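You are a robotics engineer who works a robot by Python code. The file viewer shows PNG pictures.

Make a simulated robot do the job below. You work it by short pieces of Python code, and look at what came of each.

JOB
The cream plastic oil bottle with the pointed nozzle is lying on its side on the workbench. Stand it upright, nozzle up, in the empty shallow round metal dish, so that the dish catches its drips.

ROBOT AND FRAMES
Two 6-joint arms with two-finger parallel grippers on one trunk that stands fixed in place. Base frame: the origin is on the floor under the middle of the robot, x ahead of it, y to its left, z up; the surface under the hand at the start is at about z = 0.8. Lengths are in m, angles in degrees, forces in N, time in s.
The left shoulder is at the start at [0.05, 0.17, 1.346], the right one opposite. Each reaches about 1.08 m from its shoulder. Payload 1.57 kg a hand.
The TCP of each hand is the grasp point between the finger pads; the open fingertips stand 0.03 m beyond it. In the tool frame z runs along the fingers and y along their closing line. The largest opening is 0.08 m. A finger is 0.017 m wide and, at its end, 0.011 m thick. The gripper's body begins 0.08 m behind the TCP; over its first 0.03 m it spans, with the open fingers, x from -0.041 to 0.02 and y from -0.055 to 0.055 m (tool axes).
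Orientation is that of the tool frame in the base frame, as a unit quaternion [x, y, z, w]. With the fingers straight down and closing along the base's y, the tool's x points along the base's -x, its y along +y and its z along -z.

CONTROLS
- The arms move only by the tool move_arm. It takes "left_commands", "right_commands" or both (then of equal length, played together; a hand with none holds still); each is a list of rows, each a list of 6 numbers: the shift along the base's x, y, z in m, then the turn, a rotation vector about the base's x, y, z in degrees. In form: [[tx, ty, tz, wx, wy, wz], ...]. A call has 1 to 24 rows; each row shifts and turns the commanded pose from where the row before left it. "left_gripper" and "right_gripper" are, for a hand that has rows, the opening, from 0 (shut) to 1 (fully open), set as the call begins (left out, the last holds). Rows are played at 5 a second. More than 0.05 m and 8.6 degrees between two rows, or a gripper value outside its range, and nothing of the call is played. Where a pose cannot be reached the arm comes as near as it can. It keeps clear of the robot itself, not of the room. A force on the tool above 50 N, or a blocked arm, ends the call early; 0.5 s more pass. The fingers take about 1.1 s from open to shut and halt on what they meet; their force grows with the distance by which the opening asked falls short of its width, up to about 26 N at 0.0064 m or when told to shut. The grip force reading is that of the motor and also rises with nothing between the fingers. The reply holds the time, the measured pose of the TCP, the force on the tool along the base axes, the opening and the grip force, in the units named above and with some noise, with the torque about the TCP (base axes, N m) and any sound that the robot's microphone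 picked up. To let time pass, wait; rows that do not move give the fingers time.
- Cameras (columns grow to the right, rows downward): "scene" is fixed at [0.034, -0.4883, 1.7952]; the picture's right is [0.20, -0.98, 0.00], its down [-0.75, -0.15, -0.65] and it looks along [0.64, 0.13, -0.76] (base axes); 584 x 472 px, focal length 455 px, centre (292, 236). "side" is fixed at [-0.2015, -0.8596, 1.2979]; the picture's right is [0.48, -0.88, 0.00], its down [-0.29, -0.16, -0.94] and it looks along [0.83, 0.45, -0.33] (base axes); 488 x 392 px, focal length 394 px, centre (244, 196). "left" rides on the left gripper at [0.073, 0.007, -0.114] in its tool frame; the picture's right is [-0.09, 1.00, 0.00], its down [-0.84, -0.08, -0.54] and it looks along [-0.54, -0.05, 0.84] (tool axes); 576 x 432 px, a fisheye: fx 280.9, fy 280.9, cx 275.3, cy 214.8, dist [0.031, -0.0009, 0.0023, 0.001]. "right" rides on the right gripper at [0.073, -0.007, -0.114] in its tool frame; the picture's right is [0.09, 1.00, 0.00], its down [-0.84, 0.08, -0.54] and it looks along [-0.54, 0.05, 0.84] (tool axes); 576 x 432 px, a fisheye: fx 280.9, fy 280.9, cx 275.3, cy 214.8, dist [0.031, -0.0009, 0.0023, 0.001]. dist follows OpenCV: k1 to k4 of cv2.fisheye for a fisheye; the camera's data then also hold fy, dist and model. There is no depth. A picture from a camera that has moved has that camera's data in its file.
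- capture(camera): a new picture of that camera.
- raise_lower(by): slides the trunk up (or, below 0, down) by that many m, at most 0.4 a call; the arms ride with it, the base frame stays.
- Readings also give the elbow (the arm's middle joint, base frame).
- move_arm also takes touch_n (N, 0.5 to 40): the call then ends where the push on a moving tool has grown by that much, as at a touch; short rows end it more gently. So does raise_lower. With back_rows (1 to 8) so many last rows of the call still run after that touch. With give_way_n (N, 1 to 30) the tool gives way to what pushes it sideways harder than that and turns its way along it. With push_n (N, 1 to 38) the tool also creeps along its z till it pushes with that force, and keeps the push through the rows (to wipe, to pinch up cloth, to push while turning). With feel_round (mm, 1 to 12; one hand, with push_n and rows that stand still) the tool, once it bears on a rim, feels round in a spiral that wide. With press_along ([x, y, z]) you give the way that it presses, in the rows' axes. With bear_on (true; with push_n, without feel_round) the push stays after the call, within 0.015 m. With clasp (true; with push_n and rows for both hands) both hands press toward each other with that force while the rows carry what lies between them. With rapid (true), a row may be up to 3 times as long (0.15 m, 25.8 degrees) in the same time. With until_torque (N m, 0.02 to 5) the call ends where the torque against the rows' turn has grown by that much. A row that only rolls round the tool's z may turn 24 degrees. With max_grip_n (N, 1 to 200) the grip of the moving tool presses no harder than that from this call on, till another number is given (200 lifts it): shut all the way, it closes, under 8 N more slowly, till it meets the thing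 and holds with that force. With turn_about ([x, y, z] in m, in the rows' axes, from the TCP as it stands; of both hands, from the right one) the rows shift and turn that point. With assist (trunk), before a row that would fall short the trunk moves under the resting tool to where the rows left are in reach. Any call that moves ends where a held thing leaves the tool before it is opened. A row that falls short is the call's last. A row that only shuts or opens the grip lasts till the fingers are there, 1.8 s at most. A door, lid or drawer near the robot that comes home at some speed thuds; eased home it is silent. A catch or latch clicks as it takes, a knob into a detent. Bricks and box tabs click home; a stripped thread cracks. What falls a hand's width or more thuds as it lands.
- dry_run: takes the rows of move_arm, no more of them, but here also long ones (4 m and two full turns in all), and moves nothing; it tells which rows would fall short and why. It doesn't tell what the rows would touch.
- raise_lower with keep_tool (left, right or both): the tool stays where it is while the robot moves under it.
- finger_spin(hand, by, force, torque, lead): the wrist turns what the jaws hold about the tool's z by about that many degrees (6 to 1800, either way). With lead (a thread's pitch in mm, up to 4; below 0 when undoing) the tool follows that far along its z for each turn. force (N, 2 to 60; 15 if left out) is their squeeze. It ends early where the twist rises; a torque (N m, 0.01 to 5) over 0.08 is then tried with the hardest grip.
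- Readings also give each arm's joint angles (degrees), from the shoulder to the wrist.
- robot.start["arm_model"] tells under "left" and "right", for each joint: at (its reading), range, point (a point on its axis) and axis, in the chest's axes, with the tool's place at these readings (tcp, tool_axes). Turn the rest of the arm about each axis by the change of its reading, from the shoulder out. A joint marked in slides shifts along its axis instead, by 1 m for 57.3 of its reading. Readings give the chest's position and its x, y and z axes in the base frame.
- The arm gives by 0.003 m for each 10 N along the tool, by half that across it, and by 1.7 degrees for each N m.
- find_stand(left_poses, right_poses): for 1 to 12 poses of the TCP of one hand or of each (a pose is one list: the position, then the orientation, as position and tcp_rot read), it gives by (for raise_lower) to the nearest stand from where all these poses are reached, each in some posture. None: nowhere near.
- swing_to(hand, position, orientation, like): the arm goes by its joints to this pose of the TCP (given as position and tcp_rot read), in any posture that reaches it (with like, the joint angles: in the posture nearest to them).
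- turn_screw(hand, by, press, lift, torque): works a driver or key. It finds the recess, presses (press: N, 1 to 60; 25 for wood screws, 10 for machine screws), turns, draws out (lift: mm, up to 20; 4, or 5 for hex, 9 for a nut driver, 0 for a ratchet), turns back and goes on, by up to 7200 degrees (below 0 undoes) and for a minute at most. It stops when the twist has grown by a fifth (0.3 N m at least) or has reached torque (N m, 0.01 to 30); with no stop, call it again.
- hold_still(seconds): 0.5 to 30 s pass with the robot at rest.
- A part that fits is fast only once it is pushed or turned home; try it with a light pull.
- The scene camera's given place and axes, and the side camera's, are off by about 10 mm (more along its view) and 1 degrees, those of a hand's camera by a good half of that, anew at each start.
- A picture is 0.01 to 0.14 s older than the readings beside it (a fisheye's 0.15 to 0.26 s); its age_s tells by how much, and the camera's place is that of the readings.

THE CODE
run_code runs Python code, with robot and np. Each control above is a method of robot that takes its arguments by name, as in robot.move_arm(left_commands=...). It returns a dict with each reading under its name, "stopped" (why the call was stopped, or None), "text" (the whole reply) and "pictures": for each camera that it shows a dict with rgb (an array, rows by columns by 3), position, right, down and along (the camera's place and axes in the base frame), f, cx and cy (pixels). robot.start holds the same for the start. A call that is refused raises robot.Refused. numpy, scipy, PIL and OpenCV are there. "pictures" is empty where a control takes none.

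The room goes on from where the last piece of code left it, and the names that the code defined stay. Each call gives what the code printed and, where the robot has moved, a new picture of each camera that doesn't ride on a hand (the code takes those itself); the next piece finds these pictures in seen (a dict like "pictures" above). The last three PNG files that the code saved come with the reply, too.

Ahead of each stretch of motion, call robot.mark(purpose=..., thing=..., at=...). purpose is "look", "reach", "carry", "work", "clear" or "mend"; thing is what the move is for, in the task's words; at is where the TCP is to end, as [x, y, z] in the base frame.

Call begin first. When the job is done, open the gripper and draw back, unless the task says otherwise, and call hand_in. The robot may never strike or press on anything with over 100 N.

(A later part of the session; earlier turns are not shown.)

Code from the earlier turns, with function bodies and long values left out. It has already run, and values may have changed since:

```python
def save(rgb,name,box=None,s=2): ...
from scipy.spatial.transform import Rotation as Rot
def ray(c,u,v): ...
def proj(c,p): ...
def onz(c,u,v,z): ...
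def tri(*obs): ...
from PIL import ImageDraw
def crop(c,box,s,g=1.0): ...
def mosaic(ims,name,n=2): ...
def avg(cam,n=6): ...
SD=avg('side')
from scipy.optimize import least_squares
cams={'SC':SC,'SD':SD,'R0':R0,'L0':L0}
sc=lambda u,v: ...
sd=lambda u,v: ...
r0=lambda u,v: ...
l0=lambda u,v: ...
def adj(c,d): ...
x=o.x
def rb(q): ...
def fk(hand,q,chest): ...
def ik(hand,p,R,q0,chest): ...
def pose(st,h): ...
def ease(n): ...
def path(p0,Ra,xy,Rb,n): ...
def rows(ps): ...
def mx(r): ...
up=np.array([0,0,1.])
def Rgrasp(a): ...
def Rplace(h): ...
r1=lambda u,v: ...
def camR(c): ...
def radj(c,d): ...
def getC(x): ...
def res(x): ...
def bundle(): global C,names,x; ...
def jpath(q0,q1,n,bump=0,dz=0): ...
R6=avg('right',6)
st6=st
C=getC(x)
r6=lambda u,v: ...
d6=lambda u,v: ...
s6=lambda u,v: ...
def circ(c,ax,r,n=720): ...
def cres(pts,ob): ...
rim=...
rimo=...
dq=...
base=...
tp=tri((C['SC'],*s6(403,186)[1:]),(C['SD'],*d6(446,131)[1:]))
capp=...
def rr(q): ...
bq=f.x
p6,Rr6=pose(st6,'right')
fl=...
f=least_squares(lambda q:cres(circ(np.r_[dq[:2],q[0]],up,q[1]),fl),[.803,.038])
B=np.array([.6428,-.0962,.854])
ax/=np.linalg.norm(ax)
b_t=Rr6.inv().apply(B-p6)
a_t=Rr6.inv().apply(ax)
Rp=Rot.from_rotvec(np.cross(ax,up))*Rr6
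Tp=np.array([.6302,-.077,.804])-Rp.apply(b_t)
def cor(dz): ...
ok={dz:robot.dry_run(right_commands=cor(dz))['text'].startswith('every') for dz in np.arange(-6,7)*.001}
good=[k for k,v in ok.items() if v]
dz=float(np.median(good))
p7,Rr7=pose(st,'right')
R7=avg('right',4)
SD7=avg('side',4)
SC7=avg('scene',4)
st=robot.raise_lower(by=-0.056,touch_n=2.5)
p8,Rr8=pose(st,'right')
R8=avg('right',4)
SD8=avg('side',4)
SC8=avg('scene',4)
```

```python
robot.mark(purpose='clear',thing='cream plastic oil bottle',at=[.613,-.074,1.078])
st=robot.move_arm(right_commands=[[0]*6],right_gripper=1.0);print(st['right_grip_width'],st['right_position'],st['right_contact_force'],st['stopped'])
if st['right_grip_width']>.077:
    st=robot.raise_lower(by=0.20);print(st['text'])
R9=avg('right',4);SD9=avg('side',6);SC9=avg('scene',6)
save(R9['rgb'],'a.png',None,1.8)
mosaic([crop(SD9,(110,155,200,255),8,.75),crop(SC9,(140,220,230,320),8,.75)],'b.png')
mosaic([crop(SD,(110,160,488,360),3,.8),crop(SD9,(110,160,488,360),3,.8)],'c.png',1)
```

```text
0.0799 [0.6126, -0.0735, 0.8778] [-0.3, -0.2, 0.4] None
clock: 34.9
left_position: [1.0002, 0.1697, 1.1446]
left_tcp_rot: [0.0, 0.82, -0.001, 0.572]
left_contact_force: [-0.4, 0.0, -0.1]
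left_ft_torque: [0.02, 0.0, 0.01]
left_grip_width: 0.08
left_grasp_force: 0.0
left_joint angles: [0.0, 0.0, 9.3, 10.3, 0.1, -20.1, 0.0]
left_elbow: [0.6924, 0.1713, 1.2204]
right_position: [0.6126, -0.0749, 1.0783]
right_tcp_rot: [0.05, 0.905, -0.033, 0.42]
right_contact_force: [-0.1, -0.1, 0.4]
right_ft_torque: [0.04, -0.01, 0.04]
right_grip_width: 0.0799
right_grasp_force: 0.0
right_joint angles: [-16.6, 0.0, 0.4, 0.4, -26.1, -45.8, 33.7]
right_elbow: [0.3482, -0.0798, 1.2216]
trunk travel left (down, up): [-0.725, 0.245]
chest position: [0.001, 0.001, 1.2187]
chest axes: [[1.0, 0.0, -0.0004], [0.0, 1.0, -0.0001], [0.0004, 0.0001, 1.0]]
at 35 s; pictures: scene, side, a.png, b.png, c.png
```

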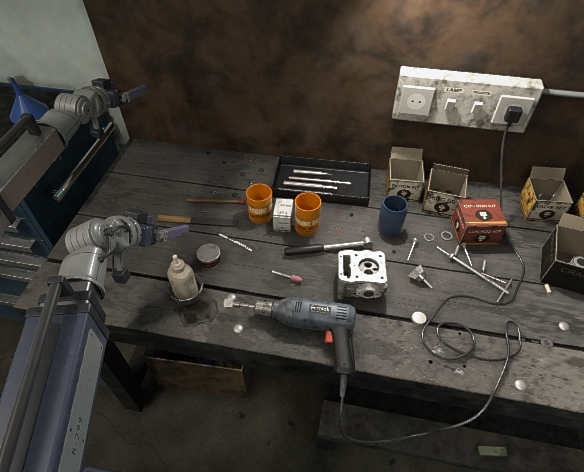

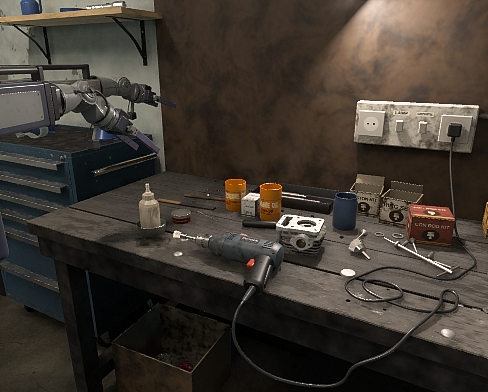

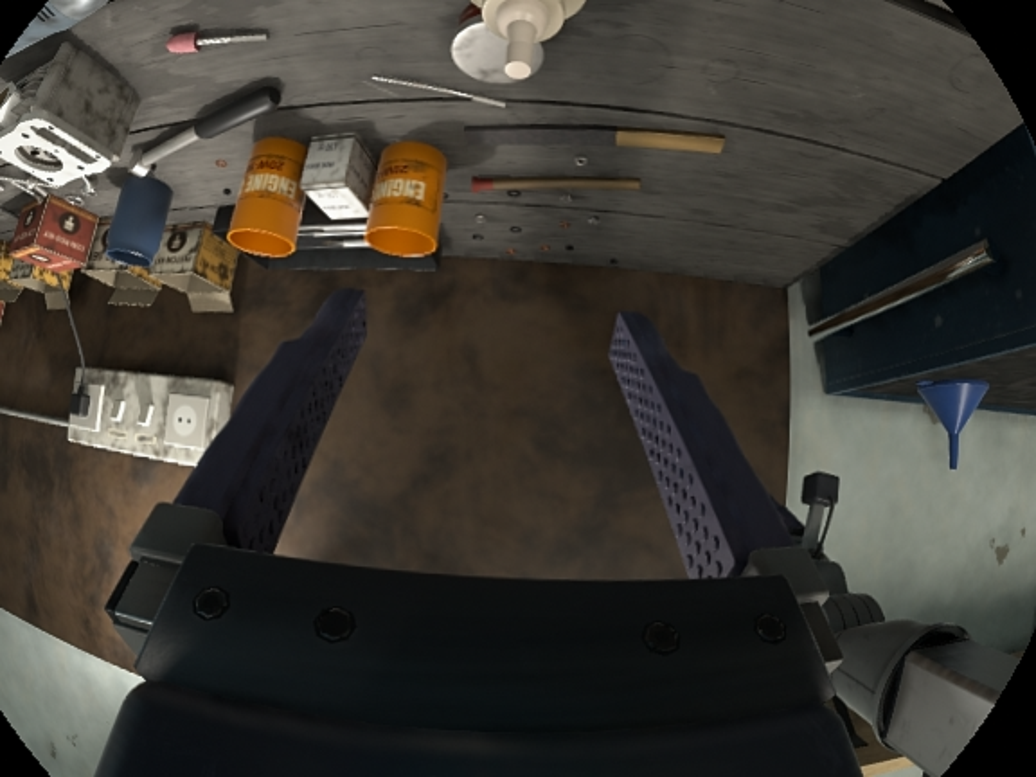

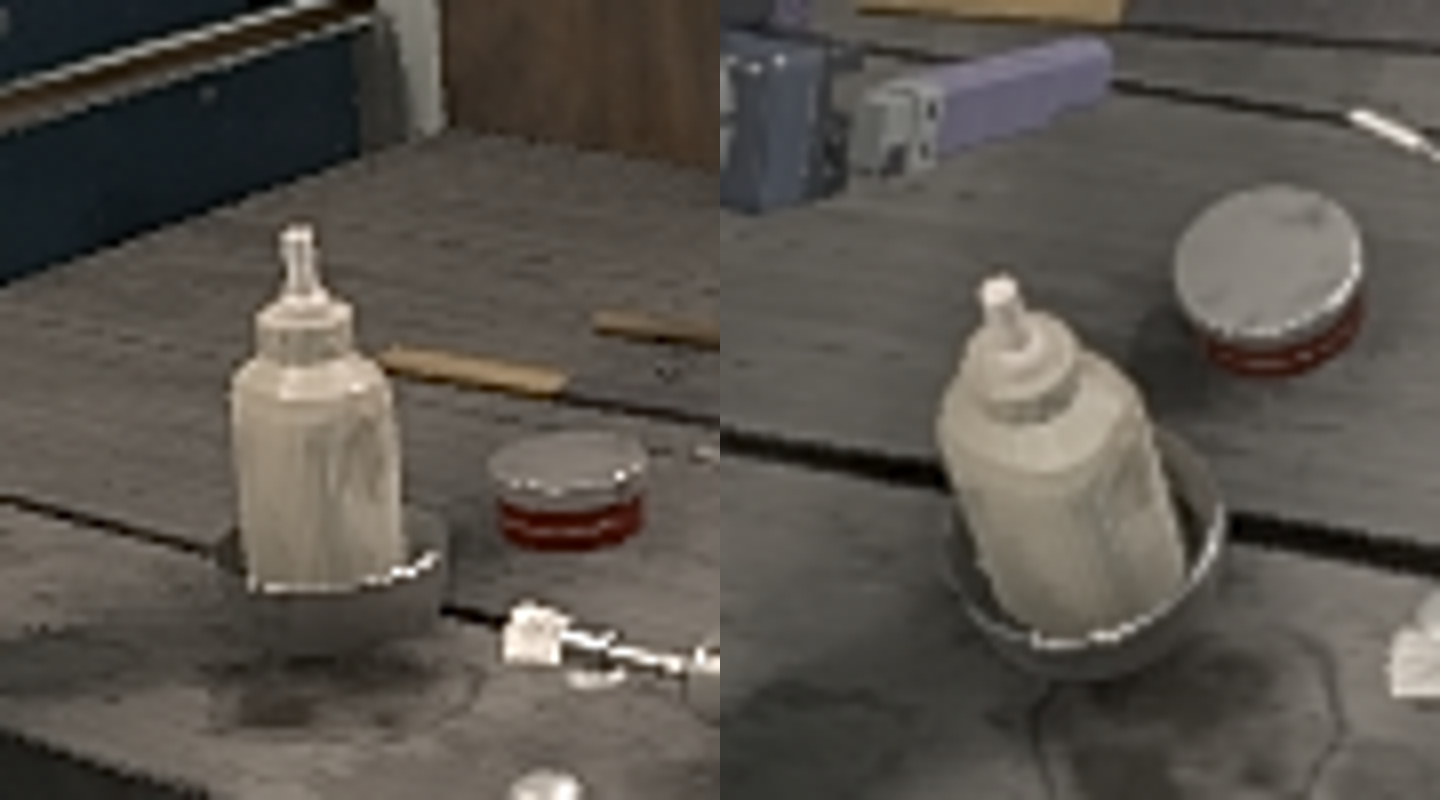

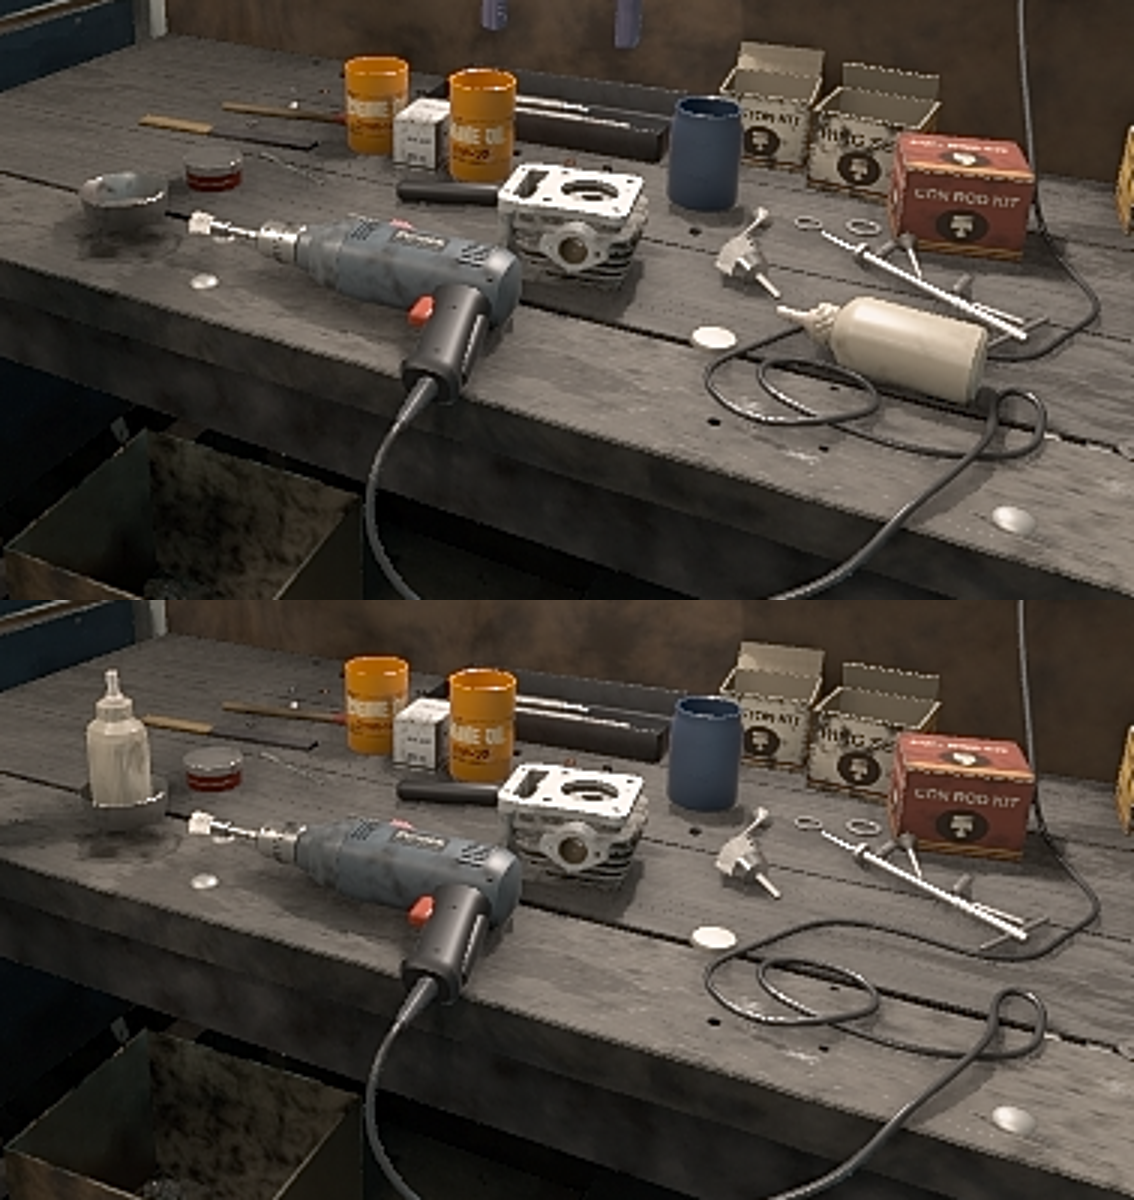

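```python
cams['R9']=R9;C=getC(x)
print('tip',tri((C['SD'],110+297/8,155+229/8),(C['SC'],140+278/8,220+291/8),(C['R9'],517/1.8,70/1.8)),'dish',dq)
SDa=avg('side',8);SCa=avg('scene',8)
ims=[]
for c,cc,box in((SDa,C['SD'],(125,178,175,242)),(SCa,C['SC'],(158,248,208,312))):
    im=crop(c,box,14,.75);d=ImageDraw.Draw(im)
    for z in(.84,.865,.89):
        for u,v in proj(cc,circ(np.array([.6295,-.0765,z]),up,.03,40)): d.ellipse([(u-box[0])*14-1,(v-box[1])*14-1,(u-box[0])*14+1,(v-box[1])*14+1],fill='red')
    ims.append(im)
mosaic(ims,'a.png')
```

```text
tip (array([ 0.6297, -0.075 ,  0.9582]), [0.0009, 0.0018, 0.0026]) dish [ 0.6304 -0.0773  0.834   0.0437]
at 35 s; pictures: a.png
```

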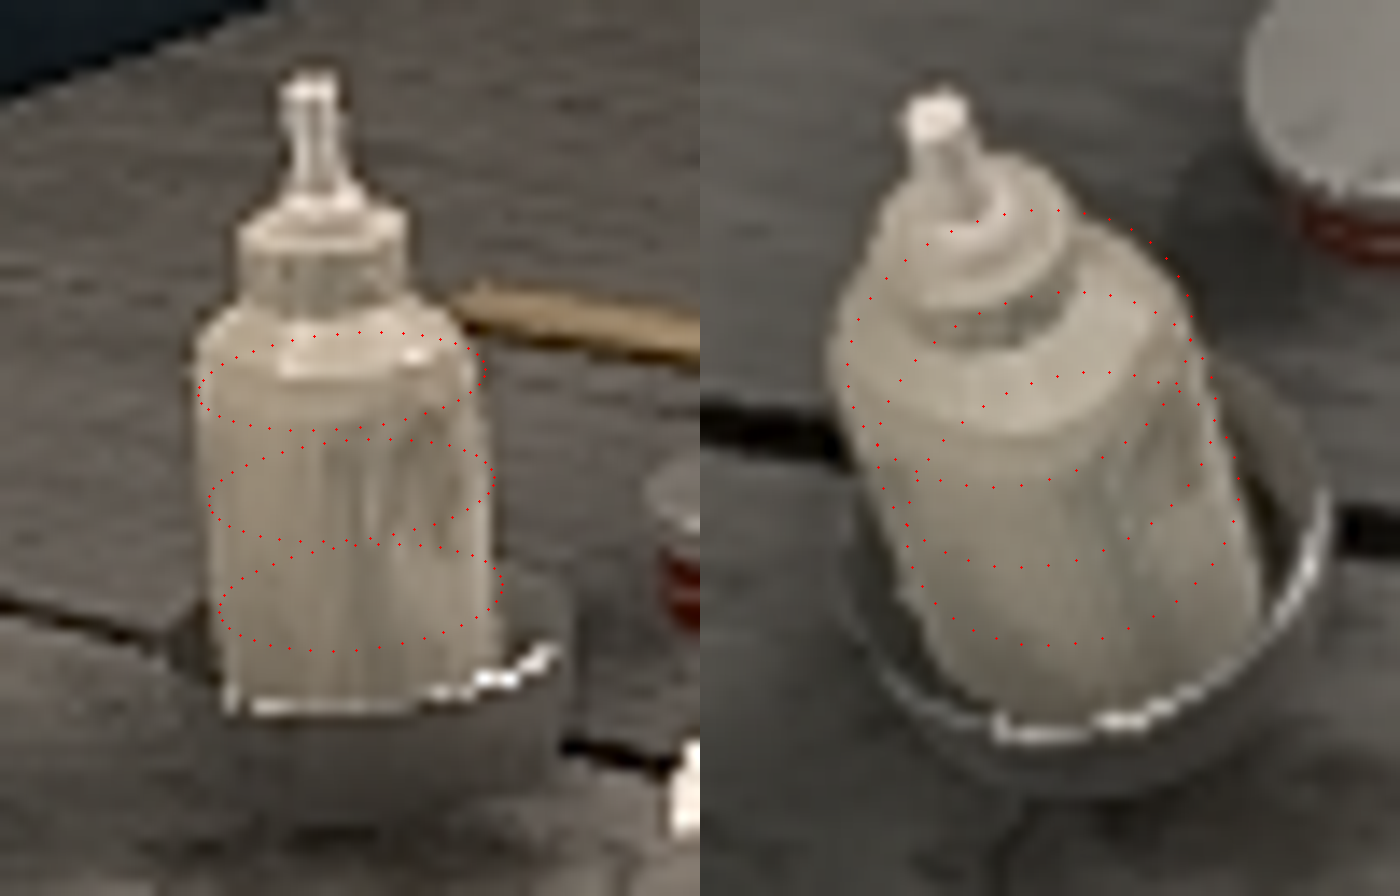

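```python
robot.hold_still(seconds=3)
SDb=avg('side',8);SCb=avg('scene',8)
mosaic([crop(SDa,(125,178,175,242),9,.75),crop(SCa,(158,248,208,312),9,.75),crop(SDb,(125,178,175,242),9,.75),crop(SCb,(158,248,208,312),9,.75)],'a.png')
```

```text
at 38 s; pictures: scene, side, a.png
```

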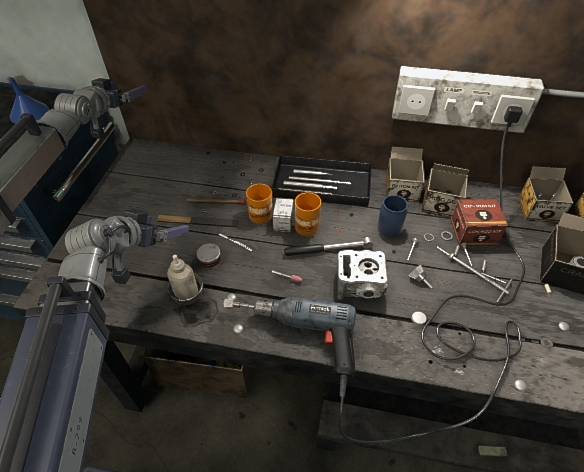

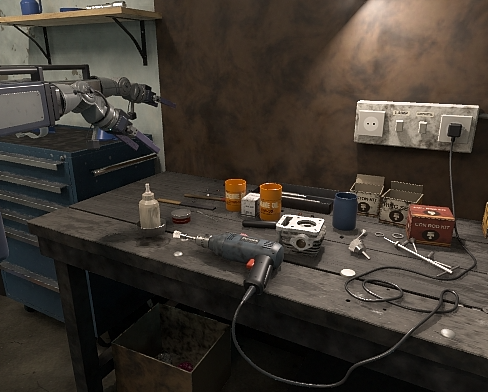

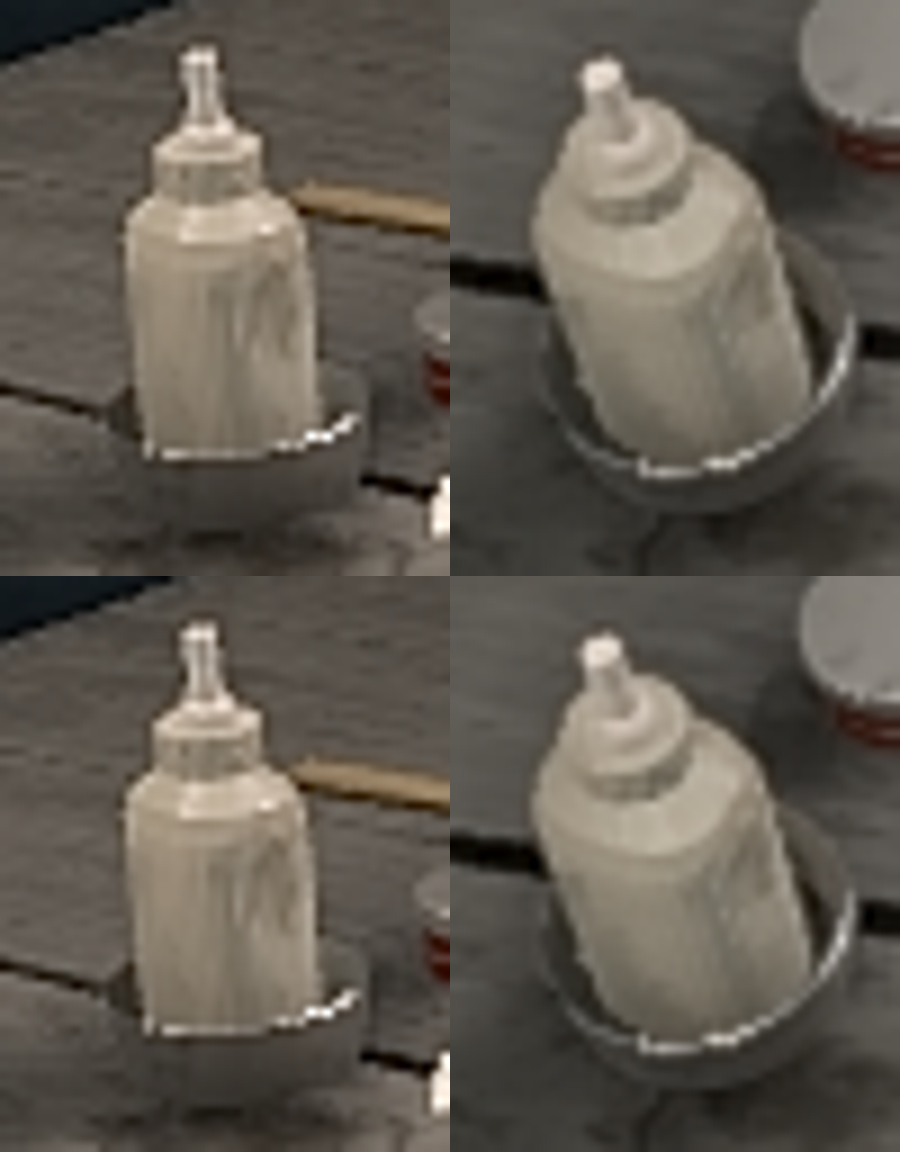

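Request:
hand_in()

```text
Handed in.
```

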